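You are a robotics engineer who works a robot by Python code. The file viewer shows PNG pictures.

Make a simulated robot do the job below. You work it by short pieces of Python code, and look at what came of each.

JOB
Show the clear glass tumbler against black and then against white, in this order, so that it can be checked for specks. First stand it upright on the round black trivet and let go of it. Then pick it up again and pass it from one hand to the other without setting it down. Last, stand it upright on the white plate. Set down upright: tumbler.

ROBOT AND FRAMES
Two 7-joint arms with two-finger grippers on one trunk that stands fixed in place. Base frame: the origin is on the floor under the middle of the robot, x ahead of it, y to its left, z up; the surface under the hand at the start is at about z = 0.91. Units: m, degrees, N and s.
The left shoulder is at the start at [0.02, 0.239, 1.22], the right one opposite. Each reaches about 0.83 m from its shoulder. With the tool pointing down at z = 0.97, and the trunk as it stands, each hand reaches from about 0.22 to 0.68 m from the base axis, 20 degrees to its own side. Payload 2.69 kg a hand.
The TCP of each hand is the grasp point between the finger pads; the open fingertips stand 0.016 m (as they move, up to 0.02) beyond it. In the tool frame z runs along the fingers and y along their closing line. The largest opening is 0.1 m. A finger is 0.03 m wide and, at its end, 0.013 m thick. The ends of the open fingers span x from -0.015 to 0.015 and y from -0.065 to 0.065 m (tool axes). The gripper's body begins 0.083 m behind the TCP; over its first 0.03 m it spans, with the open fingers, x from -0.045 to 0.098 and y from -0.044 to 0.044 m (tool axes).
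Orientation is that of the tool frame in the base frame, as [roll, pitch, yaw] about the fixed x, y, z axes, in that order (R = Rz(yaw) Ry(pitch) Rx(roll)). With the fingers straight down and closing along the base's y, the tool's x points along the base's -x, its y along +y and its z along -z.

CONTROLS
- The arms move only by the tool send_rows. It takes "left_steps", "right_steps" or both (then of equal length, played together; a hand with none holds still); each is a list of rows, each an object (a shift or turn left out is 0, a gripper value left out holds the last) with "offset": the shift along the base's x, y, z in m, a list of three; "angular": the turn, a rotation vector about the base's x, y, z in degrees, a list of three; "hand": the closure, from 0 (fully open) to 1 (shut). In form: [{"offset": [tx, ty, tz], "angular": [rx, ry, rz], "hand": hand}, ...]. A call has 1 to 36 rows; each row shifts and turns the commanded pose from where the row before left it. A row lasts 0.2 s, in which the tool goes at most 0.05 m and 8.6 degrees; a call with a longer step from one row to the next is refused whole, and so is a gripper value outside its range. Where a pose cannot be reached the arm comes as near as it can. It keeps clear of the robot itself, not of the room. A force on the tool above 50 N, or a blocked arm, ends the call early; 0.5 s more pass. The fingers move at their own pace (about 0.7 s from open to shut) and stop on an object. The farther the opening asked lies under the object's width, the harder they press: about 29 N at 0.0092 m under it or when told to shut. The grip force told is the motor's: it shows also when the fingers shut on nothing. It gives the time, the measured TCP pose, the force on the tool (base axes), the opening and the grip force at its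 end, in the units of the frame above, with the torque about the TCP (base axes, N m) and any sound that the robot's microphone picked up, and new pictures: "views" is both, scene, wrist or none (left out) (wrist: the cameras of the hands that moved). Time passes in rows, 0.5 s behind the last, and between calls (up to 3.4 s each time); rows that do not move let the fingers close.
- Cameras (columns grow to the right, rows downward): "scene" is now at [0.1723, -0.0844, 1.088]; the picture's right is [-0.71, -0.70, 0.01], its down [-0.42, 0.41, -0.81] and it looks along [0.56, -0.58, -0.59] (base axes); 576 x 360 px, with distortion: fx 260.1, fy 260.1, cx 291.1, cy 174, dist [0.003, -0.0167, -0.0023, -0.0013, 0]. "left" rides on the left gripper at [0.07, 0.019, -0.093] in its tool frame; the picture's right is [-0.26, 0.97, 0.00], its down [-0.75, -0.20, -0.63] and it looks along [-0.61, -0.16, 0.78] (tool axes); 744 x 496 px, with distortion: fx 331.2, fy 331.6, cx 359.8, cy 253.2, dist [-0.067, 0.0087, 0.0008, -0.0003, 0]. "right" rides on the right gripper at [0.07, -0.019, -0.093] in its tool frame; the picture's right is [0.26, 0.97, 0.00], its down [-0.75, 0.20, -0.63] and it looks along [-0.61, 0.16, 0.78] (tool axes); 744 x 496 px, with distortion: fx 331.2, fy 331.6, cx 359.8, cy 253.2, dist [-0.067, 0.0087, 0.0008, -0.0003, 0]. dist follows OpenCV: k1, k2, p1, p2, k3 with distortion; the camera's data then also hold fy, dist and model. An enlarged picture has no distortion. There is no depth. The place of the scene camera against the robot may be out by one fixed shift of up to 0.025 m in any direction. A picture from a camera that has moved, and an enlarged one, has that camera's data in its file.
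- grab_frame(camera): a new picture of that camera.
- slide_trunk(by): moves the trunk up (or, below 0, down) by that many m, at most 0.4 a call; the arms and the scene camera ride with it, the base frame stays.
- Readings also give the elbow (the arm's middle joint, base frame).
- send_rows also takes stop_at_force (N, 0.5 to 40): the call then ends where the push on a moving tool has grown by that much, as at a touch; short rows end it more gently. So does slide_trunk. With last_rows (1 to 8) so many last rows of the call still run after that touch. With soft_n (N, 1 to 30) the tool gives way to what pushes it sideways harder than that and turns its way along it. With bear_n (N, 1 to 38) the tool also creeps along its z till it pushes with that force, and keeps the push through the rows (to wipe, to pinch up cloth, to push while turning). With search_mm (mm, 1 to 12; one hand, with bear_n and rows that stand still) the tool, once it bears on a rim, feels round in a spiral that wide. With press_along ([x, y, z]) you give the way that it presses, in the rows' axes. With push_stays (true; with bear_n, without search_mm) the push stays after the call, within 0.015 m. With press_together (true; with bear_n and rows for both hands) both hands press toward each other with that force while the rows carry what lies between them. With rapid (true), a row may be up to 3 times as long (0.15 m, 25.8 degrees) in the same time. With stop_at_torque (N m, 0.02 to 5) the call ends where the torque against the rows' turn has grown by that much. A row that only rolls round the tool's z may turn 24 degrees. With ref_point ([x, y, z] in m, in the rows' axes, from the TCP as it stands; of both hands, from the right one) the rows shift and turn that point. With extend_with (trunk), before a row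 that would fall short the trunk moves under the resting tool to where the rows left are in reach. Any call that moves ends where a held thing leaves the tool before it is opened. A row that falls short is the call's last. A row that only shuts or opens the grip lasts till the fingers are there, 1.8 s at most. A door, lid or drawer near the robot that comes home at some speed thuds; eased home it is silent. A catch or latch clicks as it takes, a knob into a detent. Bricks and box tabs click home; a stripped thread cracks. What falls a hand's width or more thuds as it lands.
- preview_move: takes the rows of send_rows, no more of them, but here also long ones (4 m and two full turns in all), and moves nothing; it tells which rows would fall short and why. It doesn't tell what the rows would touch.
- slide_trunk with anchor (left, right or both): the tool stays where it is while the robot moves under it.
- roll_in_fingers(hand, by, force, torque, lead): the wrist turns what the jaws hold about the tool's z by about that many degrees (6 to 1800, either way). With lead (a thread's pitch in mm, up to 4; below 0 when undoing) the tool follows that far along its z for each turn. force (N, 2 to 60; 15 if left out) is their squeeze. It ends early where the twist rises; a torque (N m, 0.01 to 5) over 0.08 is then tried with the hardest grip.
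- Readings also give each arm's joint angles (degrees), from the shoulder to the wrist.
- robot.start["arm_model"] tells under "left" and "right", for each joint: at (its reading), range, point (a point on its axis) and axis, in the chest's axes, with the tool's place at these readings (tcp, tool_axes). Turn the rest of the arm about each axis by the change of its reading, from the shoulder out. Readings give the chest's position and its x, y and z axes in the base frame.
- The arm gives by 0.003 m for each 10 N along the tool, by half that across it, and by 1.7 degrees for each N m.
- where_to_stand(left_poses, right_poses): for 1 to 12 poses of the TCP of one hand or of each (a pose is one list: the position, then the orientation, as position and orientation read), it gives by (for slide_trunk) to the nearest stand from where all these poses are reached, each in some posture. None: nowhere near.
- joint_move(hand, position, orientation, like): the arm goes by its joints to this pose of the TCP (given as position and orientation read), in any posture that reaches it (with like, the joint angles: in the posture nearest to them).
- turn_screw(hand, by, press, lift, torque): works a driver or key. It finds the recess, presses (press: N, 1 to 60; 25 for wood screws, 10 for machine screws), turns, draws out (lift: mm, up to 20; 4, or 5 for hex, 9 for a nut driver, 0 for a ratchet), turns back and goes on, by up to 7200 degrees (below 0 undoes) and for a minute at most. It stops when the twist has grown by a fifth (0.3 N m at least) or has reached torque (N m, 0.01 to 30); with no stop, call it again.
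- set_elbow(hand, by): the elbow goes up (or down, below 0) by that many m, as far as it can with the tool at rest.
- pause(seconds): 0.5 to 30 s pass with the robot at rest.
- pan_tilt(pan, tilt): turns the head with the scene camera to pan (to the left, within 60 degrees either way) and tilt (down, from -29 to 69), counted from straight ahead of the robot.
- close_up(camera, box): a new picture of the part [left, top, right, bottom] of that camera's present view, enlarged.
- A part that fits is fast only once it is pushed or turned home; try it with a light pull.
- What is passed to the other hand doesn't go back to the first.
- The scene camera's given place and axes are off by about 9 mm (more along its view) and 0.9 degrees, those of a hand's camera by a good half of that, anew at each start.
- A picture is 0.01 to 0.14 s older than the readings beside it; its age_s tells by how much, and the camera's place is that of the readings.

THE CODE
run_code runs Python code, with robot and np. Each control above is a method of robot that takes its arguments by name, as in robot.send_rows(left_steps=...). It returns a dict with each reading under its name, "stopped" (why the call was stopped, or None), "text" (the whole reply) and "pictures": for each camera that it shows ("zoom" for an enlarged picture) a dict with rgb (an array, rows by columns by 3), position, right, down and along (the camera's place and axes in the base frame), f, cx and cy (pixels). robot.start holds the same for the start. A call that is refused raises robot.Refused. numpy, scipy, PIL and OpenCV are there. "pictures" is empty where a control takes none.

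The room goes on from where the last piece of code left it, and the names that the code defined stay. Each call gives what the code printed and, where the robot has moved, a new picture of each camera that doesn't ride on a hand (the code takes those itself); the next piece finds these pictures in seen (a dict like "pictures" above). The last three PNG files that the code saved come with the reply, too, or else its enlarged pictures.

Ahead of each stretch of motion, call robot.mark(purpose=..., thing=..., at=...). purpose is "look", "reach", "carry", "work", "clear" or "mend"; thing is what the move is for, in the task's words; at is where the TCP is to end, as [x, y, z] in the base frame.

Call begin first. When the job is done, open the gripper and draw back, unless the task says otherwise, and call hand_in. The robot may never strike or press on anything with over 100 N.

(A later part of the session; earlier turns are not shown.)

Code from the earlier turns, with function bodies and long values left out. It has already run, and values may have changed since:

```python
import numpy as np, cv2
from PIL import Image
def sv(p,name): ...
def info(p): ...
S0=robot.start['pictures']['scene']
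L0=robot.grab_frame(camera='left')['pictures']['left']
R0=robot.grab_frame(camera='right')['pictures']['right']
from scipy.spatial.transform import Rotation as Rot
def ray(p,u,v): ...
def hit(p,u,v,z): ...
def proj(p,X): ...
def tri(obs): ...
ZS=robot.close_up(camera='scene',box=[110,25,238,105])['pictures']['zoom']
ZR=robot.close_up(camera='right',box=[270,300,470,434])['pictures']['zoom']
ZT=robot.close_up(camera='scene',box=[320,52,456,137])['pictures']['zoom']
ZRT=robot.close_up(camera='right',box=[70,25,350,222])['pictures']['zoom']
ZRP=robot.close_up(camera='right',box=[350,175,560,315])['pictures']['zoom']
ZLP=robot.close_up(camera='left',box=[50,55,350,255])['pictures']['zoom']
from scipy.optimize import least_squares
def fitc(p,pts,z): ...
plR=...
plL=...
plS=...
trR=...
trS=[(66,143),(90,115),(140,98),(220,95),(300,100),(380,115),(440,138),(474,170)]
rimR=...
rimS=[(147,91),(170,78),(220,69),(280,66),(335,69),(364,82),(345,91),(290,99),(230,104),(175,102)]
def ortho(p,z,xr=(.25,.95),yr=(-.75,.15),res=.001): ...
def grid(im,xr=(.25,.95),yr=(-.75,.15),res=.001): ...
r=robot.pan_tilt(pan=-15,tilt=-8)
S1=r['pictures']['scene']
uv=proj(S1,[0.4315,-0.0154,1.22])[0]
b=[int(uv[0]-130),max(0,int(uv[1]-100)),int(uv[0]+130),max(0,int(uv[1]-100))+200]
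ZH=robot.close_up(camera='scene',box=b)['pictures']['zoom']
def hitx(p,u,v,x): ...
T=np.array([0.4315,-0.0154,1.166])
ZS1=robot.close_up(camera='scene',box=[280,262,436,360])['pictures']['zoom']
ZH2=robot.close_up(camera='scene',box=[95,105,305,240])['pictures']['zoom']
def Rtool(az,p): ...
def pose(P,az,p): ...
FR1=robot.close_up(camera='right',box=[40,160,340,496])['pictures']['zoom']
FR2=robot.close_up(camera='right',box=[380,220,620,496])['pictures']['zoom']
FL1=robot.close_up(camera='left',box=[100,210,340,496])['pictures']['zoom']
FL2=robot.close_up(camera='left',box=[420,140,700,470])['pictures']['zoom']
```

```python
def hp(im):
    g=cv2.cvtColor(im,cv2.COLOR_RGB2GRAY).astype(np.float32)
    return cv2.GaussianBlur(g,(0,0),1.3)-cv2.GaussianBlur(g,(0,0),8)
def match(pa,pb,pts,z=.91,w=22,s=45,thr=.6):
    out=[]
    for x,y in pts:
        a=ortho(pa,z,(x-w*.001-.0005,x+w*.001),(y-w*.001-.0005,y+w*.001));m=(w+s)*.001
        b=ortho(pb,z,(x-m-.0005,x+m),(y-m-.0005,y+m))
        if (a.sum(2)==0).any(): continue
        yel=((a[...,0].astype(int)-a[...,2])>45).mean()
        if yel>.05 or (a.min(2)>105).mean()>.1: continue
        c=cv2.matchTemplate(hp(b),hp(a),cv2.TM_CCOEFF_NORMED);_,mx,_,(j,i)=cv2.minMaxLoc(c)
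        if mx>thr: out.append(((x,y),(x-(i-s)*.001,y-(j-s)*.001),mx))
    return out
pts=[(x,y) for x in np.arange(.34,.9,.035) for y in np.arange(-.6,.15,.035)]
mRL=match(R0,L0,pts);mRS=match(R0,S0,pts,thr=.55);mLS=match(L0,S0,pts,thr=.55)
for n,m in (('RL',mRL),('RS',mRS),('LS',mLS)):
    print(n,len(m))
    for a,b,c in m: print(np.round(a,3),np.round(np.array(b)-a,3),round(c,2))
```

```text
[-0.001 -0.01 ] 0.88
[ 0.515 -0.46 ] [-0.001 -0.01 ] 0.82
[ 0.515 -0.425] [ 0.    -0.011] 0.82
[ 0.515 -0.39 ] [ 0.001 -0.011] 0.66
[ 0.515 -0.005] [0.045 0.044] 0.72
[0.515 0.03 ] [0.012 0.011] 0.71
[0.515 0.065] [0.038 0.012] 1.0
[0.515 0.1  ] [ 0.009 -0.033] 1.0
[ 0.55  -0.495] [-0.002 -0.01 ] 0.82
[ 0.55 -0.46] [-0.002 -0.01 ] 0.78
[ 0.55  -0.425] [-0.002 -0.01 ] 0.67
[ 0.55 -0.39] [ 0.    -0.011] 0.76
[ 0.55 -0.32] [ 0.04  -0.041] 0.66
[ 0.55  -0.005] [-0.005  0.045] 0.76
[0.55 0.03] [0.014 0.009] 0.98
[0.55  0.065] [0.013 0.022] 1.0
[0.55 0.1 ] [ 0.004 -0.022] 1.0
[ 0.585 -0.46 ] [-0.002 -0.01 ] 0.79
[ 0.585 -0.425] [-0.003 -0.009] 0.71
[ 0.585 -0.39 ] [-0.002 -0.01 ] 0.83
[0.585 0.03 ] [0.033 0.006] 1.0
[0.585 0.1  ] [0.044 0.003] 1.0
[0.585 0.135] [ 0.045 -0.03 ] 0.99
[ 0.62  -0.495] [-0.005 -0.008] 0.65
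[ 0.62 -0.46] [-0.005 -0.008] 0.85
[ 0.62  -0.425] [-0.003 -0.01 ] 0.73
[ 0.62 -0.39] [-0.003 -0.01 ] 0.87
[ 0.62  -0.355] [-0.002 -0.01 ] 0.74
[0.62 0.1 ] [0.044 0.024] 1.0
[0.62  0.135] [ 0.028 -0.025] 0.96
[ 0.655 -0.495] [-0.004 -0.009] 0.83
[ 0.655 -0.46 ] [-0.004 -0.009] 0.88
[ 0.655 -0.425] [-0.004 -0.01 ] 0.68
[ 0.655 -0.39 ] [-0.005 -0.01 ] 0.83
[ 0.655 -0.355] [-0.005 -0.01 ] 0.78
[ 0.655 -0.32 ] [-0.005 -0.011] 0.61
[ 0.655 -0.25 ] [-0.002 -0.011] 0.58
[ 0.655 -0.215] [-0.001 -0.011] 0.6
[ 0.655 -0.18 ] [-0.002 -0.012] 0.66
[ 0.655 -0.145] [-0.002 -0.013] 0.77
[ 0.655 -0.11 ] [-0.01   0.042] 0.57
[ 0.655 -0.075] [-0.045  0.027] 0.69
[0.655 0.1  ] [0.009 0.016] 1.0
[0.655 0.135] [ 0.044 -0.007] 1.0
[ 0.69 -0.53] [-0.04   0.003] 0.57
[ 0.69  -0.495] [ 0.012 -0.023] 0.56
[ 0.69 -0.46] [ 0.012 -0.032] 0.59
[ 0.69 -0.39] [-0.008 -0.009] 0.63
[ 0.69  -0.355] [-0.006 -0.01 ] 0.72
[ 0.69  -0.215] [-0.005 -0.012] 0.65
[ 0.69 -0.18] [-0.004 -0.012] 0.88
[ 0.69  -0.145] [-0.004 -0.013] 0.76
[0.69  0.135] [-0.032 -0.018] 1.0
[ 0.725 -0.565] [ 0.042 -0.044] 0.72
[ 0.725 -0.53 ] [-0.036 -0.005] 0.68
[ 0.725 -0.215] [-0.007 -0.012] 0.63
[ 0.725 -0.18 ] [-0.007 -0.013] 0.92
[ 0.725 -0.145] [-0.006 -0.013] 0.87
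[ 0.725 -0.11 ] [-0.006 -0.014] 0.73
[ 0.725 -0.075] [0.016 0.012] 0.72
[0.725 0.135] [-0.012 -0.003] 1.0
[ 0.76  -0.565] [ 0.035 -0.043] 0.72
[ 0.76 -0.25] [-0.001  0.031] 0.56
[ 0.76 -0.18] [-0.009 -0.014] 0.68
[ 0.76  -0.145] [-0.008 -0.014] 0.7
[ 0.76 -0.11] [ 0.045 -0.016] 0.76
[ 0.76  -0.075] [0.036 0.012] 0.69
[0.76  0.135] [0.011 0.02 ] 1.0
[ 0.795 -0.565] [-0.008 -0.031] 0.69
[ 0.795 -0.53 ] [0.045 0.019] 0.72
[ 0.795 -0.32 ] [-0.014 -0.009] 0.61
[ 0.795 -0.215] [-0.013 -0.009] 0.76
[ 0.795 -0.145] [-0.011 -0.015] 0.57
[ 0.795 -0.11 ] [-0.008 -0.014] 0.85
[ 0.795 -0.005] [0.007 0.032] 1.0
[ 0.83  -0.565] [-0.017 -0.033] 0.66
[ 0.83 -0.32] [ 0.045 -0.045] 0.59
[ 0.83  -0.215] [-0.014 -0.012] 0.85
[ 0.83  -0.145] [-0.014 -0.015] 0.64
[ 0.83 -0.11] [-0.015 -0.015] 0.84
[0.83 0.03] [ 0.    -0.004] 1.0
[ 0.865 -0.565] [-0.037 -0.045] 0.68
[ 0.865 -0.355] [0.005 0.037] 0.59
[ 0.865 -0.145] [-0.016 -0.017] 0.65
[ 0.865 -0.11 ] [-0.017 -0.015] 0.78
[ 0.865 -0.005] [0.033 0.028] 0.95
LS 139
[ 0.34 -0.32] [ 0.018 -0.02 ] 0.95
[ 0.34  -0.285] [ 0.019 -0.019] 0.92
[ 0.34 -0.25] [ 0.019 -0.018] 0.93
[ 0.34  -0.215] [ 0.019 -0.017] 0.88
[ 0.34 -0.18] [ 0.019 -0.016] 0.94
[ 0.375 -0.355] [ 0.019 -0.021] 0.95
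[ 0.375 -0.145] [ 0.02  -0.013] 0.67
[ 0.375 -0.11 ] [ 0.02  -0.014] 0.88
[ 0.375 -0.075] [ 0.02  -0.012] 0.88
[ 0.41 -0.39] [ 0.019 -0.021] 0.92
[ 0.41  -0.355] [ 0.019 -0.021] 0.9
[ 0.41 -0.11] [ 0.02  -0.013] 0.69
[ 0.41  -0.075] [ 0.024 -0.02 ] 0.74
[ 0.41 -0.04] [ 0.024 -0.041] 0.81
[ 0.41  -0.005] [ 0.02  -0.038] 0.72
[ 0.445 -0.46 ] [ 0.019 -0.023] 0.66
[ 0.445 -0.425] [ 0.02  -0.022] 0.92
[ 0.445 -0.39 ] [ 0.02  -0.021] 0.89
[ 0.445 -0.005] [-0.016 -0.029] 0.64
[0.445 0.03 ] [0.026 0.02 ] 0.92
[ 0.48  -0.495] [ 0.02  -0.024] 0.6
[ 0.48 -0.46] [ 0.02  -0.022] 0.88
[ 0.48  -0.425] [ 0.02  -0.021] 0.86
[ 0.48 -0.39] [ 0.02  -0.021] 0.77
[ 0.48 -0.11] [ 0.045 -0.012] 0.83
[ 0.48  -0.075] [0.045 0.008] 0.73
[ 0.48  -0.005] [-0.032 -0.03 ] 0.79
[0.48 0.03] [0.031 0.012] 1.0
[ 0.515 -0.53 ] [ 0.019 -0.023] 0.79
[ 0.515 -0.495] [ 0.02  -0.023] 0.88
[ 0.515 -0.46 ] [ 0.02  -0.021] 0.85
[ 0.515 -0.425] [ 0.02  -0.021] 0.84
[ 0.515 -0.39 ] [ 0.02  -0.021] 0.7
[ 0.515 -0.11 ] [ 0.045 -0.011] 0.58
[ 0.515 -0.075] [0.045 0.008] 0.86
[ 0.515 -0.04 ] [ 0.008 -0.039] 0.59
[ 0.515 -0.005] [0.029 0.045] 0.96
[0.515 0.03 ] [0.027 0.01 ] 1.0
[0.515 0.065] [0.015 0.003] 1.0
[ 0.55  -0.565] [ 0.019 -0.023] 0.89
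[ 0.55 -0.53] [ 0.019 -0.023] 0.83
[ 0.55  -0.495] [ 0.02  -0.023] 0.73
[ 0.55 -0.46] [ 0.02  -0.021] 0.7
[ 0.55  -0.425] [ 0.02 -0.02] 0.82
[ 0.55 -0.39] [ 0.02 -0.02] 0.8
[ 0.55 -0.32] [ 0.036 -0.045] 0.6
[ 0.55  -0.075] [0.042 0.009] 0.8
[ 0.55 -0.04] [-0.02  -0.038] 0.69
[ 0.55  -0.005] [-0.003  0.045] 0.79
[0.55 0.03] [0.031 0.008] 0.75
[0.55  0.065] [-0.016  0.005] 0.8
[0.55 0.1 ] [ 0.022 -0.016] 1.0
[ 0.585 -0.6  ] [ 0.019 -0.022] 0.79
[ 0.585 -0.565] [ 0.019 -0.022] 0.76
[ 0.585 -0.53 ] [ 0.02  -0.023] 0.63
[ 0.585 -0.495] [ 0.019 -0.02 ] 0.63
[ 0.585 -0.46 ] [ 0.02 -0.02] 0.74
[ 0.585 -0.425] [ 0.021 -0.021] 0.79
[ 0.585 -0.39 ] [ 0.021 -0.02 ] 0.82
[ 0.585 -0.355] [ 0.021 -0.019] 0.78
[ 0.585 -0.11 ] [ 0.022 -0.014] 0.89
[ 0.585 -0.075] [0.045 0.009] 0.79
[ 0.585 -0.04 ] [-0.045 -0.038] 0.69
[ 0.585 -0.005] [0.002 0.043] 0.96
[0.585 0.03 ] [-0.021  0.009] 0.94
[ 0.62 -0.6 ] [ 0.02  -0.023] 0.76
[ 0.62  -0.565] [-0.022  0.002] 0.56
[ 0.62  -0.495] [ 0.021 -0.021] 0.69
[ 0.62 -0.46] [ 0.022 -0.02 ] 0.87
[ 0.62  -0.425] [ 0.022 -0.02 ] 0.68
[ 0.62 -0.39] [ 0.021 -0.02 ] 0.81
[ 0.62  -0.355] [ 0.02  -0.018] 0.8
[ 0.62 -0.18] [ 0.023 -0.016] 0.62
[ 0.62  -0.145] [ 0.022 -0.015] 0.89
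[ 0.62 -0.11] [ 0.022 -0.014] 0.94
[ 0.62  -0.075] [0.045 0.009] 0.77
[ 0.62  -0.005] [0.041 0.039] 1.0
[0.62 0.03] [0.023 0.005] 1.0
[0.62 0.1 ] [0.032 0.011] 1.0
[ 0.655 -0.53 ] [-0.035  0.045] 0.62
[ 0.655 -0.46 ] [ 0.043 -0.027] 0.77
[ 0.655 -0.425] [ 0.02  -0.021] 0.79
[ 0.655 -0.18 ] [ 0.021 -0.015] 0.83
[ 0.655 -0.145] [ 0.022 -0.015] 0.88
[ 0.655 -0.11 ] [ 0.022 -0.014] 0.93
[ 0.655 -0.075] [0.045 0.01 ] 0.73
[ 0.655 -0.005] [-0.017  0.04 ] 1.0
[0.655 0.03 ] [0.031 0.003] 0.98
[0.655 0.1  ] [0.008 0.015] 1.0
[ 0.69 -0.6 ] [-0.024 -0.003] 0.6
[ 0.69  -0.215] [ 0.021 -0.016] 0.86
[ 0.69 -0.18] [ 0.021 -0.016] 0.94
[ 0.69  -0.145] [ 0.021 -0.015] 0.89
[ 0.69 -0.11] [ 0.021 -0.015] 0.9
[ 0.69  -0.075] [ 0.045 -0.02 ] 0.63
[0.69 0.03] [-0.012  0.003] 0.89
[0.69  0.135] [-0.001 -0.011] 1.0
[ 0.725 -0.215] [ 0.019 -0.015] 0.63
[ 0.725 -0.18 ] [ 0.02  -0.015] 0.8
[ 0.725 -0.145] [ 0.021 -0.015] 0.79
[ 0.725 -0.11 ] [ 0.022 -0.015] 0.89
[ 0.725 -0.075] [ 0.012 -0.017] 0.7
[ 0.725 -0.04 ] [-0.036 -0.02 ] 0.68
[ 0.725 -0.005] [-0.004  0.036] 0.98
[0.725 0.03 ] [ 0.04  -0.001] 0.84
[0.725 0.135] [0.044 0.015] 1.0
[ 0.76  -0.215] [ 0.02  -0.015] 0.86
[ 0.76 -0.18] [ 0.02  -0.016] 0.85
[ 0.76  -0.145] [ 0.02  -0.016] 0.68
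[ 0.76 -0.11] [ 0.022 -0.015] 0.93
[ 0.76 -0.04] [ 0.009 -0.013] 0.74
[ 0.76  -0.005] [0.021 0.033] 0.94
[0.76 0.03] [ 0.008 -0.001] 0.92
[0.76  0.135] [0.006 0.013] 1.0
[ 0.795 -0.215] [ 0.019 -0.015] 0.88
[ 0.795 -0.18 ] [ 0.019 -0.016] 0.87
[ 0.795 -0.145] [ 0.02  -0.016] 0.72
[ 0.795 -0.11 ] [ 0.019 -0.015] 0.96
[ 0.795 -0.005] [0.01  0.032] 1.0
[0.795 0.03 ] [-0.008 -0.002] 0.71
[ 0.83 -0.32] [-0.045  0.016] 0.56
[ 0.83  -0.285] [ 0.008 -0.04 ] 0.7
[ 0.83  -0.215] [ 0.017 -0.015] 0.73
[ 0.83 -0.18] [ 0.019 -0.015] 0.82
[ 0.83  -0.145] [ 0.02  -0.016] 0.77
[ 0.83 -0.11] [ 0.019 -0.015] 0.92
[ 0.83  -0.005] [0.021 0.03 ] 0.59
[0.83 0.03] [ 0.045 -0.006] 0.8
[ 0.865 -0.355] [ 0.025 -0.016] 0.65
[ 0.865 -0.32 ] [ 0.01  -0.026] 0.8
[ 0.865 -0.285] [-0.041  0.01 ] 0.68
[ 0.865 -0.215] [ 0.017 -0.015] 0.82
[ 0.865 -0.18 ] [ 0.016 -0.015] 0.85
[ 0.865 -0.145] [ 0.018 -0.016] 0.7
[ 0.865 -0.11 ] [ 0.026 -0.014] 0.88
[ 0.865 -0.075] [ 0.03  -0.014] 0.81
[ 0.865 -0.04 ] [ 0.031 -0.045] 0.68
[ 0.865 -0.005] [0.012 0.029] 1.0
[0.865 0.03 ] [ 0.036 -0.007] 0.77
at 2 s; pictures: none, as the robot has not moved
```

```python
def filt(m):
    m=[k for k in m if k[0][1]<-.125 or k[0][0]<.38]
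    A=np.array([k[0] for k in m]);B=np.array([k[1] for k in m])
    H,inl=cv2.findHomography(A*1000,B*1000,cv2.RANSAC,2.0)
    return [k for k,i in zip(m,inl.ravel()) if i]
def tag(p,c,P=None,O=None):
    p['cam']=c
    if P is not None: p['P']=np.array(P);p['R']=Rot.from_euler('xyz',O,degrees=True)
    return p
st=robot.start
for p in (L0,ZLP,FL1,FL2): tag(p,'left',st['left_position'],st['left_orientation'])
for p in (R0,ZR,ZRT,ZRP,FR1,FR2): tag(p,'right',st['right_position'],st['right_orientation'])
for p in (S0,ZS,ZT,S1,ZH,ZH2,ZS1): tag(p,'scene')
pairs=[]
for pa,pb,m in ((R0,L0,mRL),(R0,S0,mRS),(L0,S0,mLS)):
    m=filt(m);print(len(m))
    pairs.append((pa,pb,proj(pa,[[*k[0],.91] for k in m]),proj(pb,[[*k[1],.91] for k in m])))
def cor(p,q):
    i={'left':0,'right':6,'scene':12}[p['cam']]
    M=np.stack([p['right'],p['down'],p['along']],1)
    M2=M@Rot.from_rotvec(q[i+3:i+6]).as_matrix()
    d=dict(p);d['position']=np.array(p['position'])+M@q[i:i+3]+(q[18:21] if i==12 else 0)
    d['right'],d['down'],d['along']=M2.T
    return d
def rays(p,uv):
    uv=np.array(uv,float).reshape(-1,2);fy=p.get('fy',p['f'])
    if 'dist' in p:
        K=np.array([[p['f'],0,p['cx']],[0,fy,p['cy']],[0,0,1.]]);xy=cv2.undistortPoints(uv[:,None],K,np.array(p['dist']))[:,0]
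    else: xy=(uv-[p['cx'],p['cy']])/[p['f'],fy]
    d=xy[:,:1]*p['right']+xy[:,1:]*p['down']+p['along'];return d/np.linalg.norm(d,axis=1)[:,None]
def hitpl(p,uv,z0,sx=0,sy=0):
    d=rays(p,uv);o=np.array(p['position']);n=np.array([-sx,-sy,1]);c=np.array([.5,-.3,z0])
    return o+d*(((c-o)@n)/(d@n))[:,None]
# finger landmarks: 0 back near,1 back far,2 front near,3 pivot
fobs=[(FL1,-1,[(394,118),(444,183),(401,47),(327,419)]),(FL2,1,[(340,139),(337,203),(336,63),(400,410)]),(FR1,-1,[(385,139),(388,200),(389,62),(313,429)]),(FR2,1,[(320,147),(278,208),(318,70),(379,464)])]
lm0=np.array([[.009,.043,-.02],[-.009,.043,-.02],[.009,.05,.01],[.018,.03,-.07]])
circ=[('plate',[(ZRP,plR),(ZLP,plL),(S0,plS)],[.47,-.22,.93,.1]),('rim',[(ZR,rimR),(ZS,rimS),(ZS1,[(195,126),(210,112),(255,107),(305,113),(338,128),(349,143),(335,154),(290,158),(240,153),(208,141)])],[.675,-.28,1.0,.04])]
def res(q):
    r=[q[0:3]/.003,q[3:6]/.006,q[6:9]/.003,q[9:12]/.006,q[12:15]/.006,q[15:18]/.01,q[18:21]/.006,[(q[21]-.91)/.005,q[22]/.005,q[23]/.003]]
    for pa,pb,ua,ub in pairs:
        r.append(((hitpl(cor(pa,q),ua,*q[21:24])-hitpl(cor(pb,q),ub,*q[21:24]))[:,:2]/.0015).ravel())
    lm=q[24:36].reshape(4,3)
    for p,s,uv in fobs:
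        X=p['P']+p['R'].apply(lm*[1,s,1]);r.append(((proj(cor(p,q),X)-uv)/2.5).ravel())
    X=L0['P']+L0['R'].apply(np.array([lm[3],lm[3]*[1,-1,1],lm[1],lm[1]*[1,-1,1]]))
    r.append(((proj(cor(ZH2,q),X)-[(201,45),(407,62),(168,219),(429,227)])/2.5).ravel())
    r.append([(lm[0,0]+lm[1,0])/.0005,(lm[0,1]-lm[1,1])/.0003,(lm[0,2]-lm[1,2])/.0003,(lm[0,0]-lm[2,0])/.0005])
    # finger tips 0.016 beyond the TCP
    for (u,v) in ((92,343),(478,338)):
        r.append([(hitx(cor(ZH2,q),u,v,L0['P'][0])[2]-(L0['P'][2]-.016))/.002])
    for k,(n,ob,_) in enumerate(circ):
        c=q[36+4*k:40+4*k]
        for p,uv in ob:
            X=hitpl(cor(p,q),uv,c[2]);r.append((np.linalg.norm(X[:,:2]-c[:2],axis=1)-c[3])/(.003 if p['cam']=='scene' else .0015))
    return np.concatenate([np.ravel(x) for x in r])
q0=np.concatenate([np.zeros(21),[.91,0,0],lm0.ravel()]+[c[2] for c in circ])
sol=least_squares(res,q0,loss='soft_l1',x_scale=.005);Q=sol.x
np.set_printoptions(suppress=True,precision=4,linewidth=150)
sd=np.sqrt(np.diag(np.linalg.inv(sol.jac.T@sol.jac)))
print(sol.cost,len(sol.fun));print(Q[:24].reshape(-1,3));print(Q[24:36].reshape(4,3));print(Q[36:].reshape(-1,4));print(sd[36:],sd[21:24])
print(np.round(sol.fun[-118:-72],1))
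```

```text
68
76
62
52.019958937607825 556
[[-0.0011  0.0039 -0.0013]
 [-0.0038 -0.0016 -0.0023]
 [ 0.0036 -0.0011 -0.0052]
 [ 0.0189  0.0024  0.0074]
 [ 0.0011  0.0075 -0.0098]
 [ 0.0068 -0.0043  0.0012]
 [-0.0047  0.001  -0.004 ]
 [ 0.9107 -0.0021 -0.0004]]
[[ 0.0095  0.0419 -0.0217]
 [-0.0095  0.0419 -0.0216]
 [ 0.0095  0.0499  0.0045]
 [ 0.0111  0.0315 -0.0735]]
[[ 0.4641 -0.2186  0.9311  0.0993]
 [ 0.6647 -0.2773  1.001   0.0392]]
[0.0014 0.0007 0.0016 0.0004 0.0018 0.0009 0.0017 0.0004] [0.0016 0.0026 0.0019]
[-0.5  0.1  0.4  0.5 -0.1  0.1 -0.6 -2.7  0.1 -0.8  0.3 -0.5 -0.5  0.1 -0.3 -0.7 -0.6  0.4 -0.   1.   0.1 -1.   0.1  0.1 -0.4  0.   0.2 -0.9  0.4
  2.3 -0.1  0.9 -0.   0.8  0.   0.  -0.7 -0.8 -0.1  0.2 -0.3 -0.1 -0.2 -0.6 -0.8 -0.1]
at 2 s; pictures: none, as the robot has not moved
```

```python
from scipy.spatial.transform import Slerp
from scipy.interpolate import BSpline
C=lambda p:cor(p,Q)
for z in (.925,.93,.935): print('trivet',z,fitc(C(ZRT),trR,z),fitc(C(ZT),trS,z))
print('feet',[hit(C(ZT),u,v,.91) for u,v in ((80,191),(337,255),(196,133),(428,180))])
print('corner',hit(C(ZT),527,186,.91),hit(C(ZRT),123,31,.91),'wall',hit(C(ZRT),200,480,.91),hit(C(L0),30,312,.91),hit(C(ZT),50,73,.91))
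print('kettle base',fitc(C(ZS1),[(362,215),(385,245),(440,270),(500,286),(570,294)],.91))
print('bottom',fitc(C(ZS),[(228,322),(250,334),(290,339),(340,335),(380,322),(396,305)],.911),fitc(C(ZS1),[(208,322),(225,341),(265,354),(310,356),(340,345)],.911))
print('bars',[hit(C(ZRT),u,v,.933) for u,v in ((182,312),(490,232),(205,352),(510,277),(168,262),(450,185))])
state={}
def upd(r):
    for h in ('left','right'):
        if h+'_position' in r: state[h]=(np.array(r[h+'_position']),Rot.from_euler('xyz',r[h+'_orientation'],degrees=True))
    return r
upd(r)
def azp(R):
    z=R.apply([0,0,1]);y=R.apply([0,1,0]);return np.round(np.degrees([np.arctan2(-y[0],y[1]),np.arcsin(-z[2]),np.arcsin(y[2])]),1)
def show(r,hs=('right',)):
    print('stopped',r.get('stopped'),'clock',r.get('clock'),{k:v for k,v in r.items() if 'sound' in k or 'heard' in k})
    for h in hs: print(h,r[h+'_position'],azp(state[h][1]),'F',r[h+'_wrist_force'],'T',r[h+'_wrist_torque'],'open',r[h+'_opening'],r[h+'_grip_force'],r[h+'_joint angles'],r[h+'_elbow'])
def path(h,ctrl,R1=None,v=.04,w=7,start=None,rwin=(0,1),hand=None,nmin=3):
    P0,Ra=start if start else state[h]
    R1=Ra if R1 is None else R1
    c=np.array([P0,*ctrl],float);k=min(2,len(c)-1)
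    sp=BSpline(np.r_[[0]*k,np.linspace(0,1,len(c)-k+1),[1]*k],c,k)
    X=sp(np.linspace(0,1,600));s=np.r_[0,np.cumsum(np.linalg.norm(np.diff(X,axis=0),axis=1))];s/=max(s[-1],1e-9)
    rv=(R1*Ra.inv()).as_rotvec()
    for n in range(nmin,37):
        t=np.linspace(0,1,401);vel=np.minimum(1,np.minimum(t,1-t)/.25+.08);u=np.r_[0,np.cumsum((vel[1:]+vel[:-1]))];u=np.interp(np.linspace(0,1,n+1),t,u/u[-1])
        P=np.stack([np.interp(u,s,X[:,i]) for i in range(3)],1);f=np.clip((u-rwin[0])/(rwin[1]-rwin[0]),0,1)
        dP=np.diff(P,axis=0);dA=np.degrees(np.diff(f)[:,None]*rv)
        if np.linalg.norm(dP,axis=1).max()<=v and np.linalg.norm(dA,axis=1).max()<=w: break
    rows=[{'offset':a.tolist(),'angular':b.tolist()} for a,b in zip(dP,dA)]
    if hand is not None:
        for x in rows:x['hand']=hand
    path.P=P
    return rows
Rg=Rtool(0,45);G=np.array([.661,-.277,.965]);pre=G-.085*Rg.apply([0,0,1])
rows=path('right',[pre-.08*Rg.apply([0,0,1]),pre],Rg,rwin=(0,.85));print(len(rows))
rows2=path('right',[G],Rg,start=(pre,Rg))
rows3=path('right',[G+[0,0,.09],[.45,-.4,1.07],[.39,-.55,1.06],[.39,-.55,1.0]],Rtool(-55,45),start=(G,Rg))
print(robot.preview_move(right_steps=rows+rows2+rows3)['text'])
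```

```text
trivet 0.925 (array([ 0.3896, -0.5587,  0.0903]), 0.0022) (array([ 0.3915, -0.5683,  0.0911]), 0.0018)
trivet 0.93 (array([ 0.3873, -0.5567,  0.0891]), 0.0022) (array([ 0.3842, -0.5528,  0.0882]), 0.0018)
trivet 0.935 (array([ 0.3851, -0.5547,  0.0879]), 0.0022) (array([ 0.3768, -0.5372,  0.0853]), 0.0017)
feet [array([ 0.4406, -0.4938,  0.91  ]), array([ 0.3224, -0.5082,  0.91  ]), array([ 0.4512, -0.6108,  0.91  ]), array([ 0.3343, -0.6266,  0.91  ])]
corner [ 0.2981 -0.6523  0.91  ] [ 0.2991 -0.6492  0.91  ] wall [ 0.5179 -0.6531  0.91  ] [ 0.6227 -0.663   0.91  ] [ 0.5801 -0.6527  0.91  ]
kettle base (array([ 0.7226, -0.4625,  0.0801]), 0.0016)
bottom (array([ 0.6629, -0.2792,  0.0344]), 0.001) (array([ 0.6624, -0.2764,  0.0362]), 0.0011)
bars [array([ 0.4052, -0.6321,  0.933 ]), array([ 0.3335, -0.4947,  0.933 ]), array([ 0.4233, -0.6248,  0.933 ]), array([ 0.351 , -0.4847,  0.933 ]), array([ 0.3825, -0.6343,  0.933 ]), array([ 0.3185, -0.5123,  0.933 ])]
12
every row is in reach
at 2 s; pictures: scene
```

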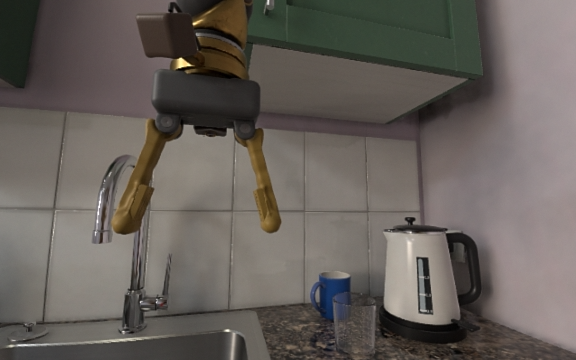

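```python
robot.mark(purpose='look',thing='clear glass tumbler',at=state['right'][0].tolist())
r=upd(robot.pan_tilt(pan=-38,tilt=22))
robot.mark(purpose='reach',thing='clear glass tumbler',at=G.tolist())
rows=path('right',[pre-.08*Rg.apply([0,0,1]),pre],Rg,rwin=(0,.85),hand=0)
r=upd(robot.send_rows(right_steps=rows,views='wrist'));show(r)
R1=tag(r['pictures']['right'],'right',r['right_position'],r['right_orientation'])
def ring(c,rad,n=60):
    a=np.linspace(0,2*np.pi,n);return np.array(c)+rad*np.stack([np.cos(a),np.sin(a),0*a],1)
def overlay(p,rings,name,gain=1.4):
    im=np.clip(np.array(p['rgb'])*gain,0,255).astype(np.uint8).copy()
    for X in rings:
        for u,v in proj(C(p),X): cv2.circle(im,(int(round(u)),int(round(v))),1,(0,255,0),-1)
    Image.fromarray(im).save(name)
def zoom(cam,p,X,m=20):
    uv=proj(C(p),X);H,W=p['rgb'].shape[:2]
    b=[max(0,int(uv[:,0].min()-m)),max(0,int(uv[:,1].min()-m)),min(W,int(uv[:,0].max()+m)),min(H,int(uv[:,1].max()+m))]
    return tag(robot.close_up(camera=cam,box=b)['pictures']['zoom'],cam)
gl=lambda x,y,z:[ring([x,y,z+.091],.039,30),ring([x,y,z],.035,30)]
overlay(R1,gl(.664,-.2775,.91),'R1.png')
ZR1=zoom('right',R1,np.vstack(gl(.664,-.2775,.91)));overlay(ZR1,gl(.664,-.2775,.91),'ZR1.png')
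```

```text
stopped None clock 6.7 {}
right [0.5995, -0.2789, 1.0248] [ 0.2 45.  -0.1] F [-0.2, -0.8, -0.3] T [-0.02, -0.01, -0.01] open 0.1002 0.1 [133.9, 22.4, 12.0, 106.9, 31.8, 21.8, -52.8] [0.2559, -0.3534, 1.4048]
at 7 s; pictures: scene, R1.png, ZR1.png
```

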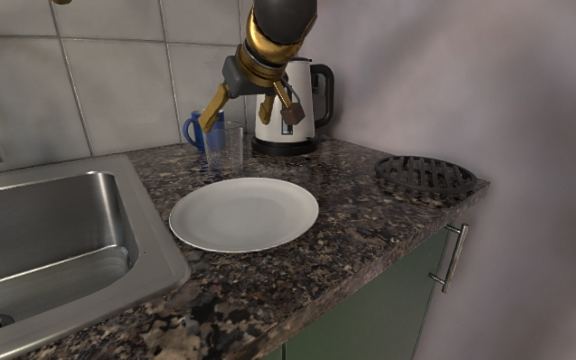

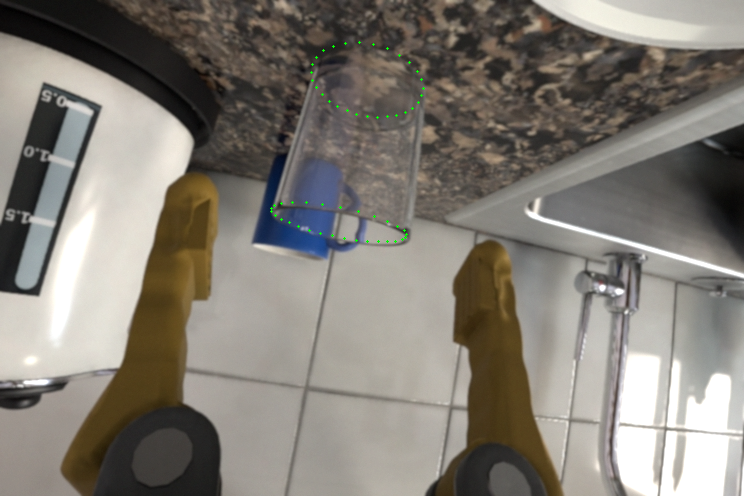

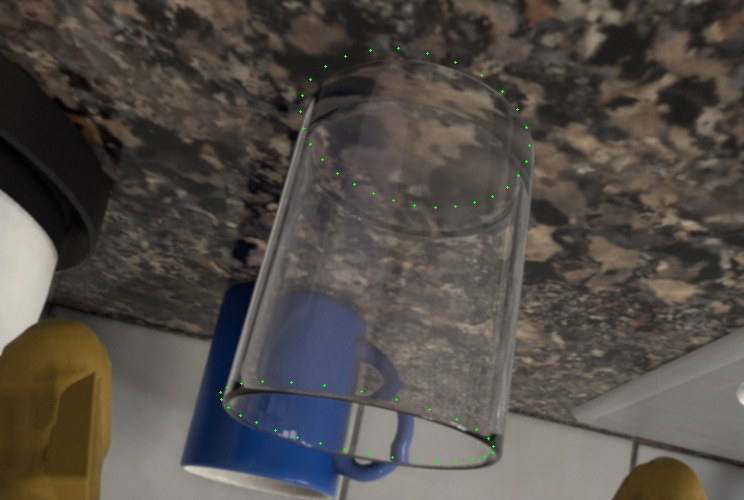

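```python
G=np.array([.661,-.2760,.966])
robot.mark(purpose='reach',thing='clear glass tumbler',at=G.tolist())
r=upd(robot.send_rows(right_steps=path('right',[G],Rg,v=.018),views='wrist'));show(r)
R2=tag(r['pictures']['right'],'right',r['right_position'],r['right_orientation'])
overlay(R2,gl(.665,-.2762,.9115),'R2.png')
```

```text
stopped None clock 8.6 {}
right [0.66, -0.2755, 0.9669] [-0.4 45.1 -0.1] F [0.5, 0.6, -0.6] T [-0.01, -0.04, -0.03] open 0.1002 0.2 [118.9, 18.0, 14.4, 88.1, 31.9, 16.9, -52.0] [0.3026, -0.331, 1.3463]
at 9 s; pictures: scene, R2.png
```

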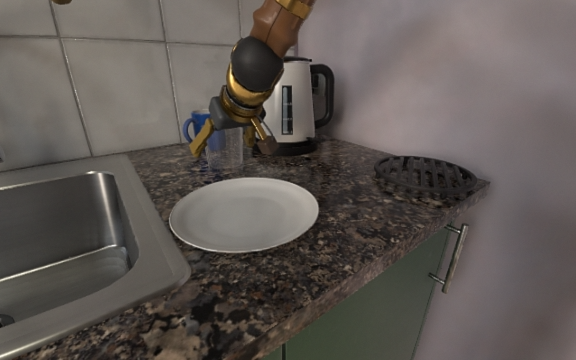

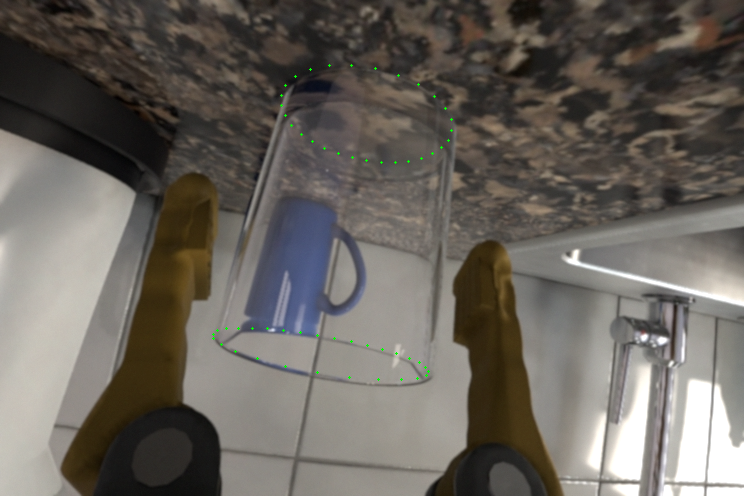

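```python
r=upd(robot.send_rows(right_steps=[{'hand':0.4}],views='wrist'));show(r)
R3=tag(r['pictures']['right'],'right',r['right_position'],r['right_orientation'])
overlay(R3,gl(.665,-.2762,.9115),'R3.png');print(r['text'])
```

```text
stopped None clock 9.1 {}
right [0.66, -0.2756, 0.9672] [-0.1 45.1 -0. ] F [0.5, 0.9, -0.4] T [0.02, -0.03, -0.01] open 0.0828 28.9 [118.9, 18.4, 14.6, 88.1, 31.5, 16.9, -52.1] [0.3032, -0.3353, 1.3445]
clock: 9.1
left_position: [0.4312, -0.014, 1.1665]
left_orientation: [179.8, -0.1, -180.0]
left_wrist_force: [0.0, 0.3, -0.4]
left_mean force: [0.06, 0.32, 0.17]
left_wrist_torque: [-0.05, 0.01, 0.01]
left_opening: 0.0999
left_grip_force: 0.0
left_joint angles: [149.7, -8.2, 38.6, 87.4, -14.9, -63.9, 44.1]
left_elbow: [0.1993, 0.174, 1.4841]
right_position: [0.66, -0.2756, 0.9672]
right_orientation: [-180.0, 44.9, 179.9]
right_wrist_force: [0.5, 0.9, -0.4]
right_mean force: [-0.12, -0.4, -0.25]
right_wrist_torque: [0.02, -0.03, -0.01]
right_opening: 0.0828
right_grip_force: 28.9
right_joint angles: [118.9, 18.4, 14.6, 88.1, 31.5, 16.9, -52.1]
right_elbow: [0.3032, -0.3353, 1.3445]
right joints allow a turn about the tool's z of: [320.0, -220.0]
trunk travel left (down, up): [-0.447, 0.243]
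chest position: [0.0213, -0.0006, 1.219]
chest axes: [[0.9998, 0.0, -0.0173], [0.0, 1.0, 0.0001], [0.0173, -0.0001, 0.9998]]
head pan, tilt: [-38.0, 22.0]
at 9 s; pictures: scene, R3.png
```

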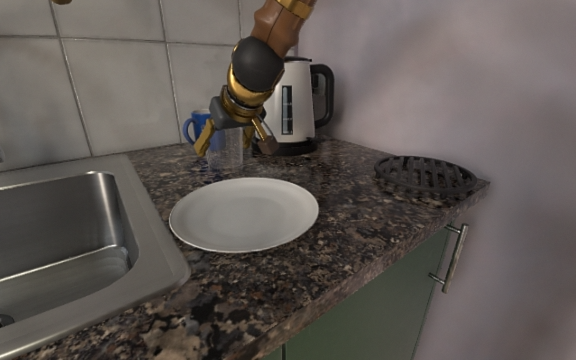

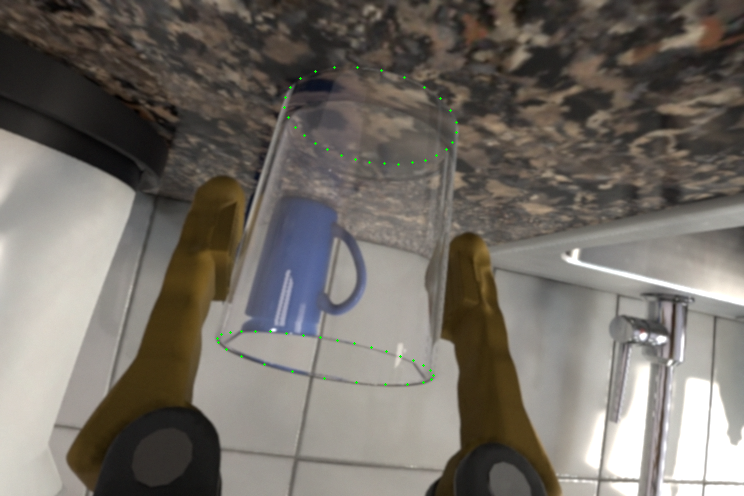

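```python
Rt=Rtool(-40,45);fw=np.array([np.cos(np.radians(-40)),np.sin(np.radians(-40)),0])
TC=np.array([.387,-.558,.9325]);Pt=TC-.005*fw+[0,0,.0565]
rows=path('right',[[.655,-.276,1.04],[.52,-.335,1.06],Pt+[0,0,.075],Pt+[0,0,.014]],Rt,v=.036,rwin=(.12,.88))
print(len(rows),robot.preview_move(right_steps=rows)['text'])
robot.mark(purpose='carry',thing='clear glass tumbler to the round black trivet',at=Pt.tolist())
r=upd(robot.send_rows(right_steps=rows,views='both'));show(r)
R4=tag(r['pictures']['right'],'right',r['right_position'],r['right_orientation']);S4=tag(r['pictures']['scene'],'scene')
def carried(pa,pb,rings): return [pb['P']+(pb['R']*pa['R'].inv()).apply(X-pa['P']) for X in rings]
g4=carried(R3,R4,gl(.665,-.2762,.9115));print(g4[1][:-1].mean(0))
overlay(R4,g4+[ring([.387,-.559,.929],.089)],'R4.png')
Z4=zoom('scene',S4,np.vstack(g4+[ring([.387,-.559,.929],.089)]),15);overlay(Z4,g4,'Z4.png')
```

```text
17 every row is in reach
stopped stopped in row 8 (right hand): the held thing left the tool; the commanded pose is now the measured one clock 11.1 {}
right [0.5381, -0.3399, 1.0564] [-14.3  44.7  -0.1] F [0.5, 0.0, -0.4] T [0.0, 0.03, -0.01] open 0.0601 0.1 [146.1, 24.0, 3.4, 120.2, 36.0, 29.4, -46.2] [0.2101, -0.3704, 1.4483]
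[ 0.5432 -0.3419  1.0007]
Traceback (most recent call last):
  File "code14", line 11, in <module>
    overlay(R4,g4+[ring([.387,-.559,.929],.089)],'R4.png')
    ~~~~~~~^^^^^^^^^^^^^^^^^^^^^^^^^^^^^^^^^^^^^^^^^^^^^^^
  File "code11", line 13, in overlay
    for u,v in proj(C(p),X): cv2.circle(im,(int(round(u)),int(round(v))),1,(0,255,0),-1)
                             ~~~~~~~~~~^^^^^^^^^^^^^^^^^^^^^^^^^^^^^^^^^^^^^^^^^^^^^^^^^
cv2.error: OpenCV(4.12.0) :-1: error: (-5:Bad argument) in function 'circle'
> Overload resolution failed:
>  - Can't parse 'center'. Sequence item with index 0 has a wrong type
>  - Can't parse 'center'. Sequence item with index 0 has a wrong type
at 11 s; pictures: scene
```

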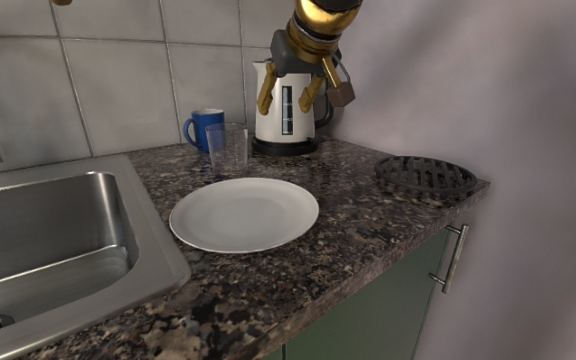

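```python
print(r['text'])
def overlay(p,rings,name,gain=1.4):
    im=np.clip(np.array(p['rgb'])*gain,0,255).astype(np.uint8).copy();c=C(p)
    for X in rings:
        X=np.atleast_2d(X);d=X-c['position'];X=X[(d@c['along'])/np.linalg.norm(d,axis=1)>.45]
        if len(X):
            for u,v in proj(c,X): cv2.circle(im,(int(round(u)),int(round(v))),1,(0,255,0),-1)
    Image.fromarray(im).save(name)
overlay(R4,gl(.665,-.2762,.9115),'R4.png')
Z4=zoom('scene',S4,np.vstack(gl(.665,-.2762,.9115)),15);overlay(Z4,gl(.665,-.2762,.9115),'Z4.png')
ZR4=zoom('right',R4,np.vstack(gl(.665,-.2762,.9115)),30);overlay(ZR4,[],'ZR4.png')
```

```text
clock: 11.1
left_position: [0.4315, -0.0137, 1.1663]
left_orientation: [179.8, -0.1, -180.0]
left_wrist_force: [0.7, -0.6, -0.1]
left_wrist_torque: [0.0, 0.03, 0.01]
left_opening: 0.0999
left_grip_force: 0.2
left_joint angles: [149.6, -8.2, 38.6, 87.5, -14.9, -63.8, 44.1]
left_elbow: [0.1993, 0.174, 1.4841]
right_position: [0.5381, -0.3399, 1.0564]
right_orientation: [-179.9, 45.3, 165.8]
right_wrist_force: [0.5, 0.0, -0.4]
right_wrist_torque: [0.0, 0.03, -0.01]
right_opening: 0.0601
right_grip_force: 0.1
right_joint angles: [146.1, 24.0, 3.4, 120.2, 36.0, 29.4, -46.2]
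right_elbow: [0.2101, -0.3704, 1.4483]
right joints allow a turn about the tool's z of: [270.0, -180.0]
trunk travel left (down, up): [-0.447, 0.243]
chest position: [0.0216, -0.0004, 1.2195]
chest axes: [[0.9998, 0.0, -0.0176], [0.0, 1.0, -0.0001], [0.0176, 0.0001, 0.9998]]
head pan, tilt: [-38.0, 22.0]
stopped in row 8 (right hand): the held thing left the tool; the commanded pose is now the measured one
at 11 s; pictures: R4.png, Z4.png, ZR4.png
```

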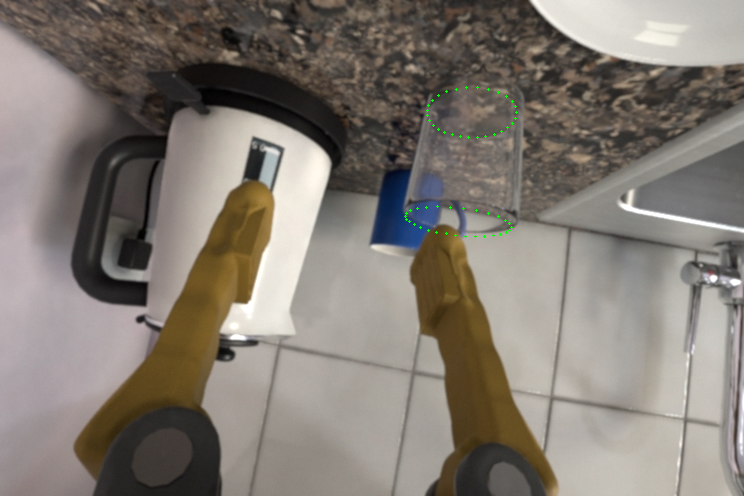

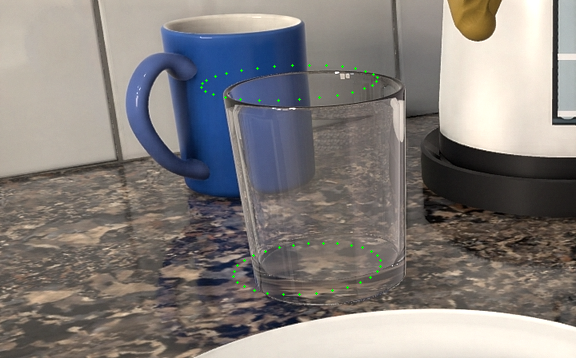

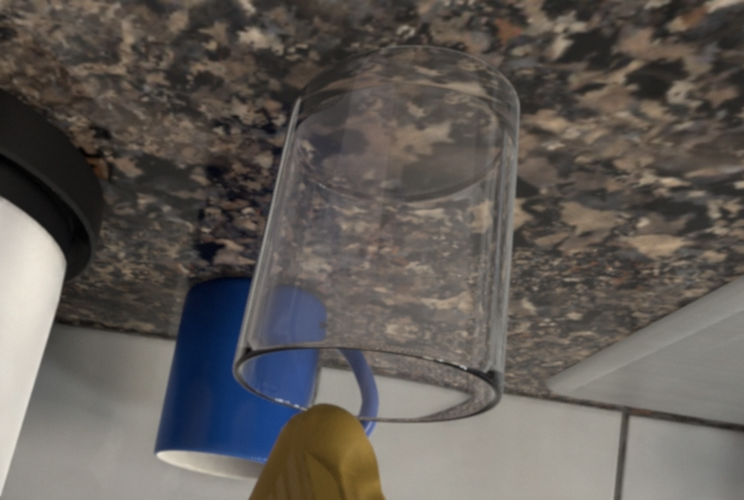

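```python
L4=tag(robot.grab_frame(camera='left')['pictures']['left'],'left',r['left_position'],r['left_orientation'])
def box(x,y,z): return np.array([[a,b,c] for a in x for b in y for c in z])
Ph,Rh=state['right']
hb=Ph+Rh.apply(box((-.045,.098),(-.05,.05),(.02,-.13)))
ZA=zoom('scene',S4,hb,3);overlay(ZA,[Ph],'ZA.png')
ZB=tag(robot.close_up(camera='left',box=[0,270,180,400])['pictures']['zoom'],'left');overlay(ZB,[Ph],'ZB.png')
overlay(L4,[Ph],'L4.png')
rim4=[(233,370),(250,351),(300,346),(360,349),(420,359),(475,374),(502,392),(480,412),(420,421),(290,405),(250,389)]
rimS4=[(223,94),(245,80),(300,72),(360,72),(398,81),(405,88),(385,99),(330,108),(270,109),(235,103)]
for z in (1.001,1.003,1.005): print(z,fitc(C(ZR4),rim4,z),fitc(C(Z4),rimS4,z))
print(fitc(C(ZR4),[(303,95),(330,65),(375,48),(420,45),(470,56),(505,78),(519,103)],.911),fitc(C(Z4),[(258,290),(290,303),(330,305),(375,299),(403,285)],.911))
```

```text
1.001 (array([ 0.6548, -0.2771,  0.0396]), 0.0026) (array([ 0.6501, -0.281 ,  0.0402]), 0.001)
1.003 (array([ 0.6479, -0.2784,  0.0384]), 0.0026) (array([ 0.6414, -0.2771,  0.0395]), 0.0009)
1.005 (array([ 0.6411, -0.2798,  0.0373]), 0.0025) (array([ 0.6326, -0.2732,  0.0388]), 0.0009)
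(array([ 0.6492, -0.2768,  0.0338]), 0.0007) (array([ 0.6476, -0.2821,  0.0366]), 0.0008)
at 11 s; pictures: ZA.png, ZB.png, L4.png
```

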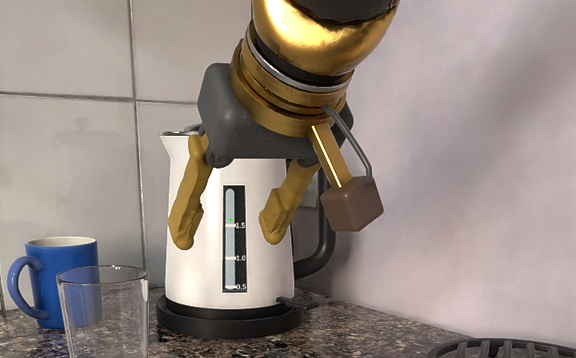

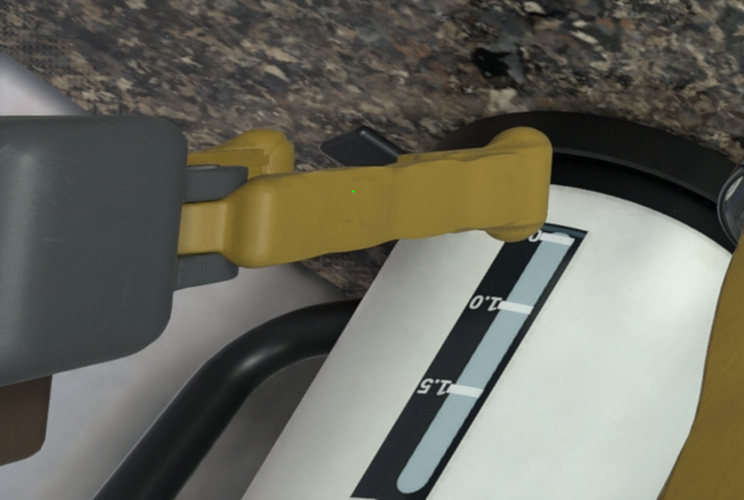

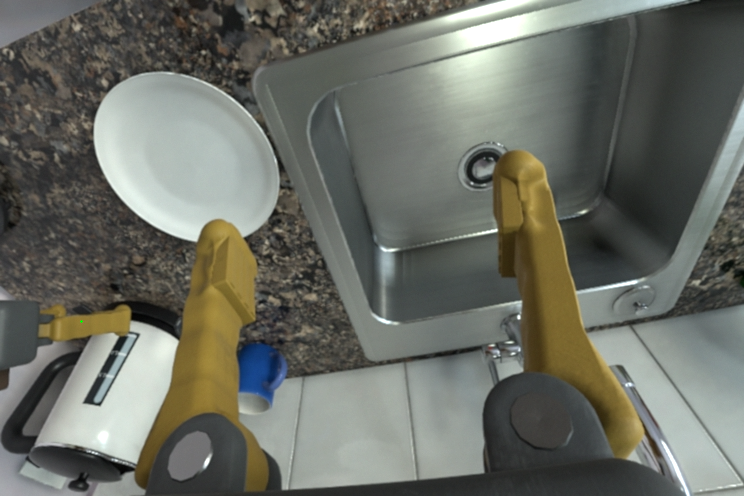

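```python
def intool(p,u,v,y,PR):
    o,d=ray(C(p),u,v);o=PR[1].inv().apply(o-PR[0]);d=PR[1].inv().apply(d);return o+d*(y-o[1])/d[1]
for n,(u,v,y) in dict(tipA=(522,127,.037),tipB=(517,241,.037),tipend=(551,185,.037),neckA=(485,147,.037),neckB=(483,231,.037),padA=(397,153,.03),shaftA=(390,164,.039),shaftB=(390,243,.039),rootA=(270,173,.042),rootB=(265,267,.042),pivA=(247,167,.035),pivB=(237,278,.035),bodyA=(180,125,.04),bodyB=(165,335,.04),bodyA2=(0,116,.04),bodyB2=(0,385,.04),camfront=(50,380,-.005),camfront2=(45,450,-.005)).items():
    print(n,intool(ZB,u,v,y,state['right']))
print(proj(C(ZB),Ph),proj(C(ZA),Ph),proj(C(ZB),Ph+Rh.apply([[0,.037,.019],[.07,-.019,-.093],[-.045,0,-.09]])))
print(proj(C(ZA),Ph+Rh.apply([[0,.037,.013],[0,-.037,.013],[.07,-.019,-.093]])))
print(info(ZB));print(info(L4))
```

```text
tipA [0.0166 0.037  0.0118]
tipB [-0.0157  0.037   0.013 ]
tipend [-0.0012  0.037   0.0252]
neckA [ 0.0118  0.037  -0.0015]
neckB [-0.0111  0.037   0.0001]
padA [ 0.0117  0.03   -0.0219]
shaftA [ 0.0099  0.039  -0.0342]
shaftB [-0.0096  0.039  -0.0323]
rootA [ 0.0108  0.042  -0.0685]
rootB [-0.0095  0.042  -0.0676]
pivA [ 0.0119  0.035  -0.0667]
pivB [-0.012   0.035  -0.0665]
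bodyA [ 0.0221  0.04   -0.0867]
bodyB [-0.0199  0.04   -0.0854]
bodyA2 [ 0.0252  0.04   -0.118 ]
bodyB2 [-0.0223  0.04   -0.1131]
camfront [-0.0336 -0.005  -0.0654]
camfront2 [-0.0485 -0.005  -0.0648]
[[353.274  190.5965]] [[230.155  218.6383]] [[ 536.2798  182.831 ]
 [-114.112  -109.0748]
 [ -75.4286  473.4186]]
[[180.8397 231.611 ]
 [267.9592 227.004 ]
 [332.4449 212.5067]]
{'position': array([0.3614, 0.0036, 1.2583]), 'right': array([0.2579, 0.9661, 0.0011]), 'down': array([ 0.7517, -0.2013,  0.628 ]), 'along': array([ 0.6069, -0.1612, -0.7783]), 'f': 1161.1, 'cx': 1382.0, 'cy': -59.8, 'age_s': 0.035, 'cam': 'left'}
{'position': array([0.3614, 0.0036, 1.2583]), 'right': array([0.2579, 0.9661, 0.0011]), 'down': array([ 0.7517, -0.2013,  0.628 ]), 'along': array([ 0.6069, -0.1612, -0.7783]), 'f': 331.2, 'cx': 359.8, 'cy': 253.2, 'fy': 331.6, 'dist': array([-0.067 ,  0.0087,  0.0008, -0.0003,  0.    ]), 'model': 'radial', 'age_s': 0.035, 'cam': 'left', 'P': array([ 0.4315, -0.0137,  1.1663]), 'R': Rotation.from_matrix(array([[-1.    ,  0.    , -0.0017],
                            [-0.    ,  1.    ,  0.0035],
                            [ 0.0017,  0.0035, -1.    ]]))}
at 11 s; pictures: none, as the robot has not moved
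```

```python
Rg=Rtool(18,30);zg=Rg.apply([0,0,1]);A=np.array([.649,-.2775,.9695]);G=A+.019*zg;pre=G-.075*zg
rows=path('right',[pre-.04*zg,pre],Rg,v=.025,rwin=(0,.9),hand=0);print(len(rows),path.P)
print(robot.preview_move(right_steps=rows+path('right',[G],start=(pre,Rg)))['text'])
robot.mark(purpose='mend',thing='clear glass tumbler',at=G.tolist())
r=upd(robot.send_rows(right_steps=rows,views='wrist'));show(r)
def wr(r,h): return tag(r['pictures'][h],h,r[h+'_position'],r[h+'_orientation'])
R5=wr(r,'right');g=gl(.649,-.2775,.9115)
overlay(R5,g,'R5.png');ZR5=zoom('right',R5,np.vstack(g));overlay(ZR5,g,'ZR5.png')
```

```text
8 [[ 0.5381 -0.3399  1.0564]
 [ 0.5408 -0.3368  1.0531]
 [ 0.5478 -0.3293  1.045 ]
 [ 0.5569 -0.3206  1.0352]
 [ 0.5666 -0.3124  1.0256]
 [ 0.5771 -0.305   1.0162]
 [ 0.5885 -0.2984  1.0072]
 [ 0.5986 -0.294   1.0002]
 [ 0.6029 -0.2925  0.9975]]
every row is in reach
stopped None clock 13.8 {}
right [0.6025, -0.2902, 0.9991] [18.2 29.7  0.3] F [-0.1, 0.4, -1.1] T [0.0, -0.05, 0.01] open 0.1 0.0 [118.5, 49.1, 27.9, 105.3, -16.0, 23.1, -49.3] [0.2268, -0.4743, 1.3021]
at 14 s; pictures: scene, R5.png, ZR5.png
```

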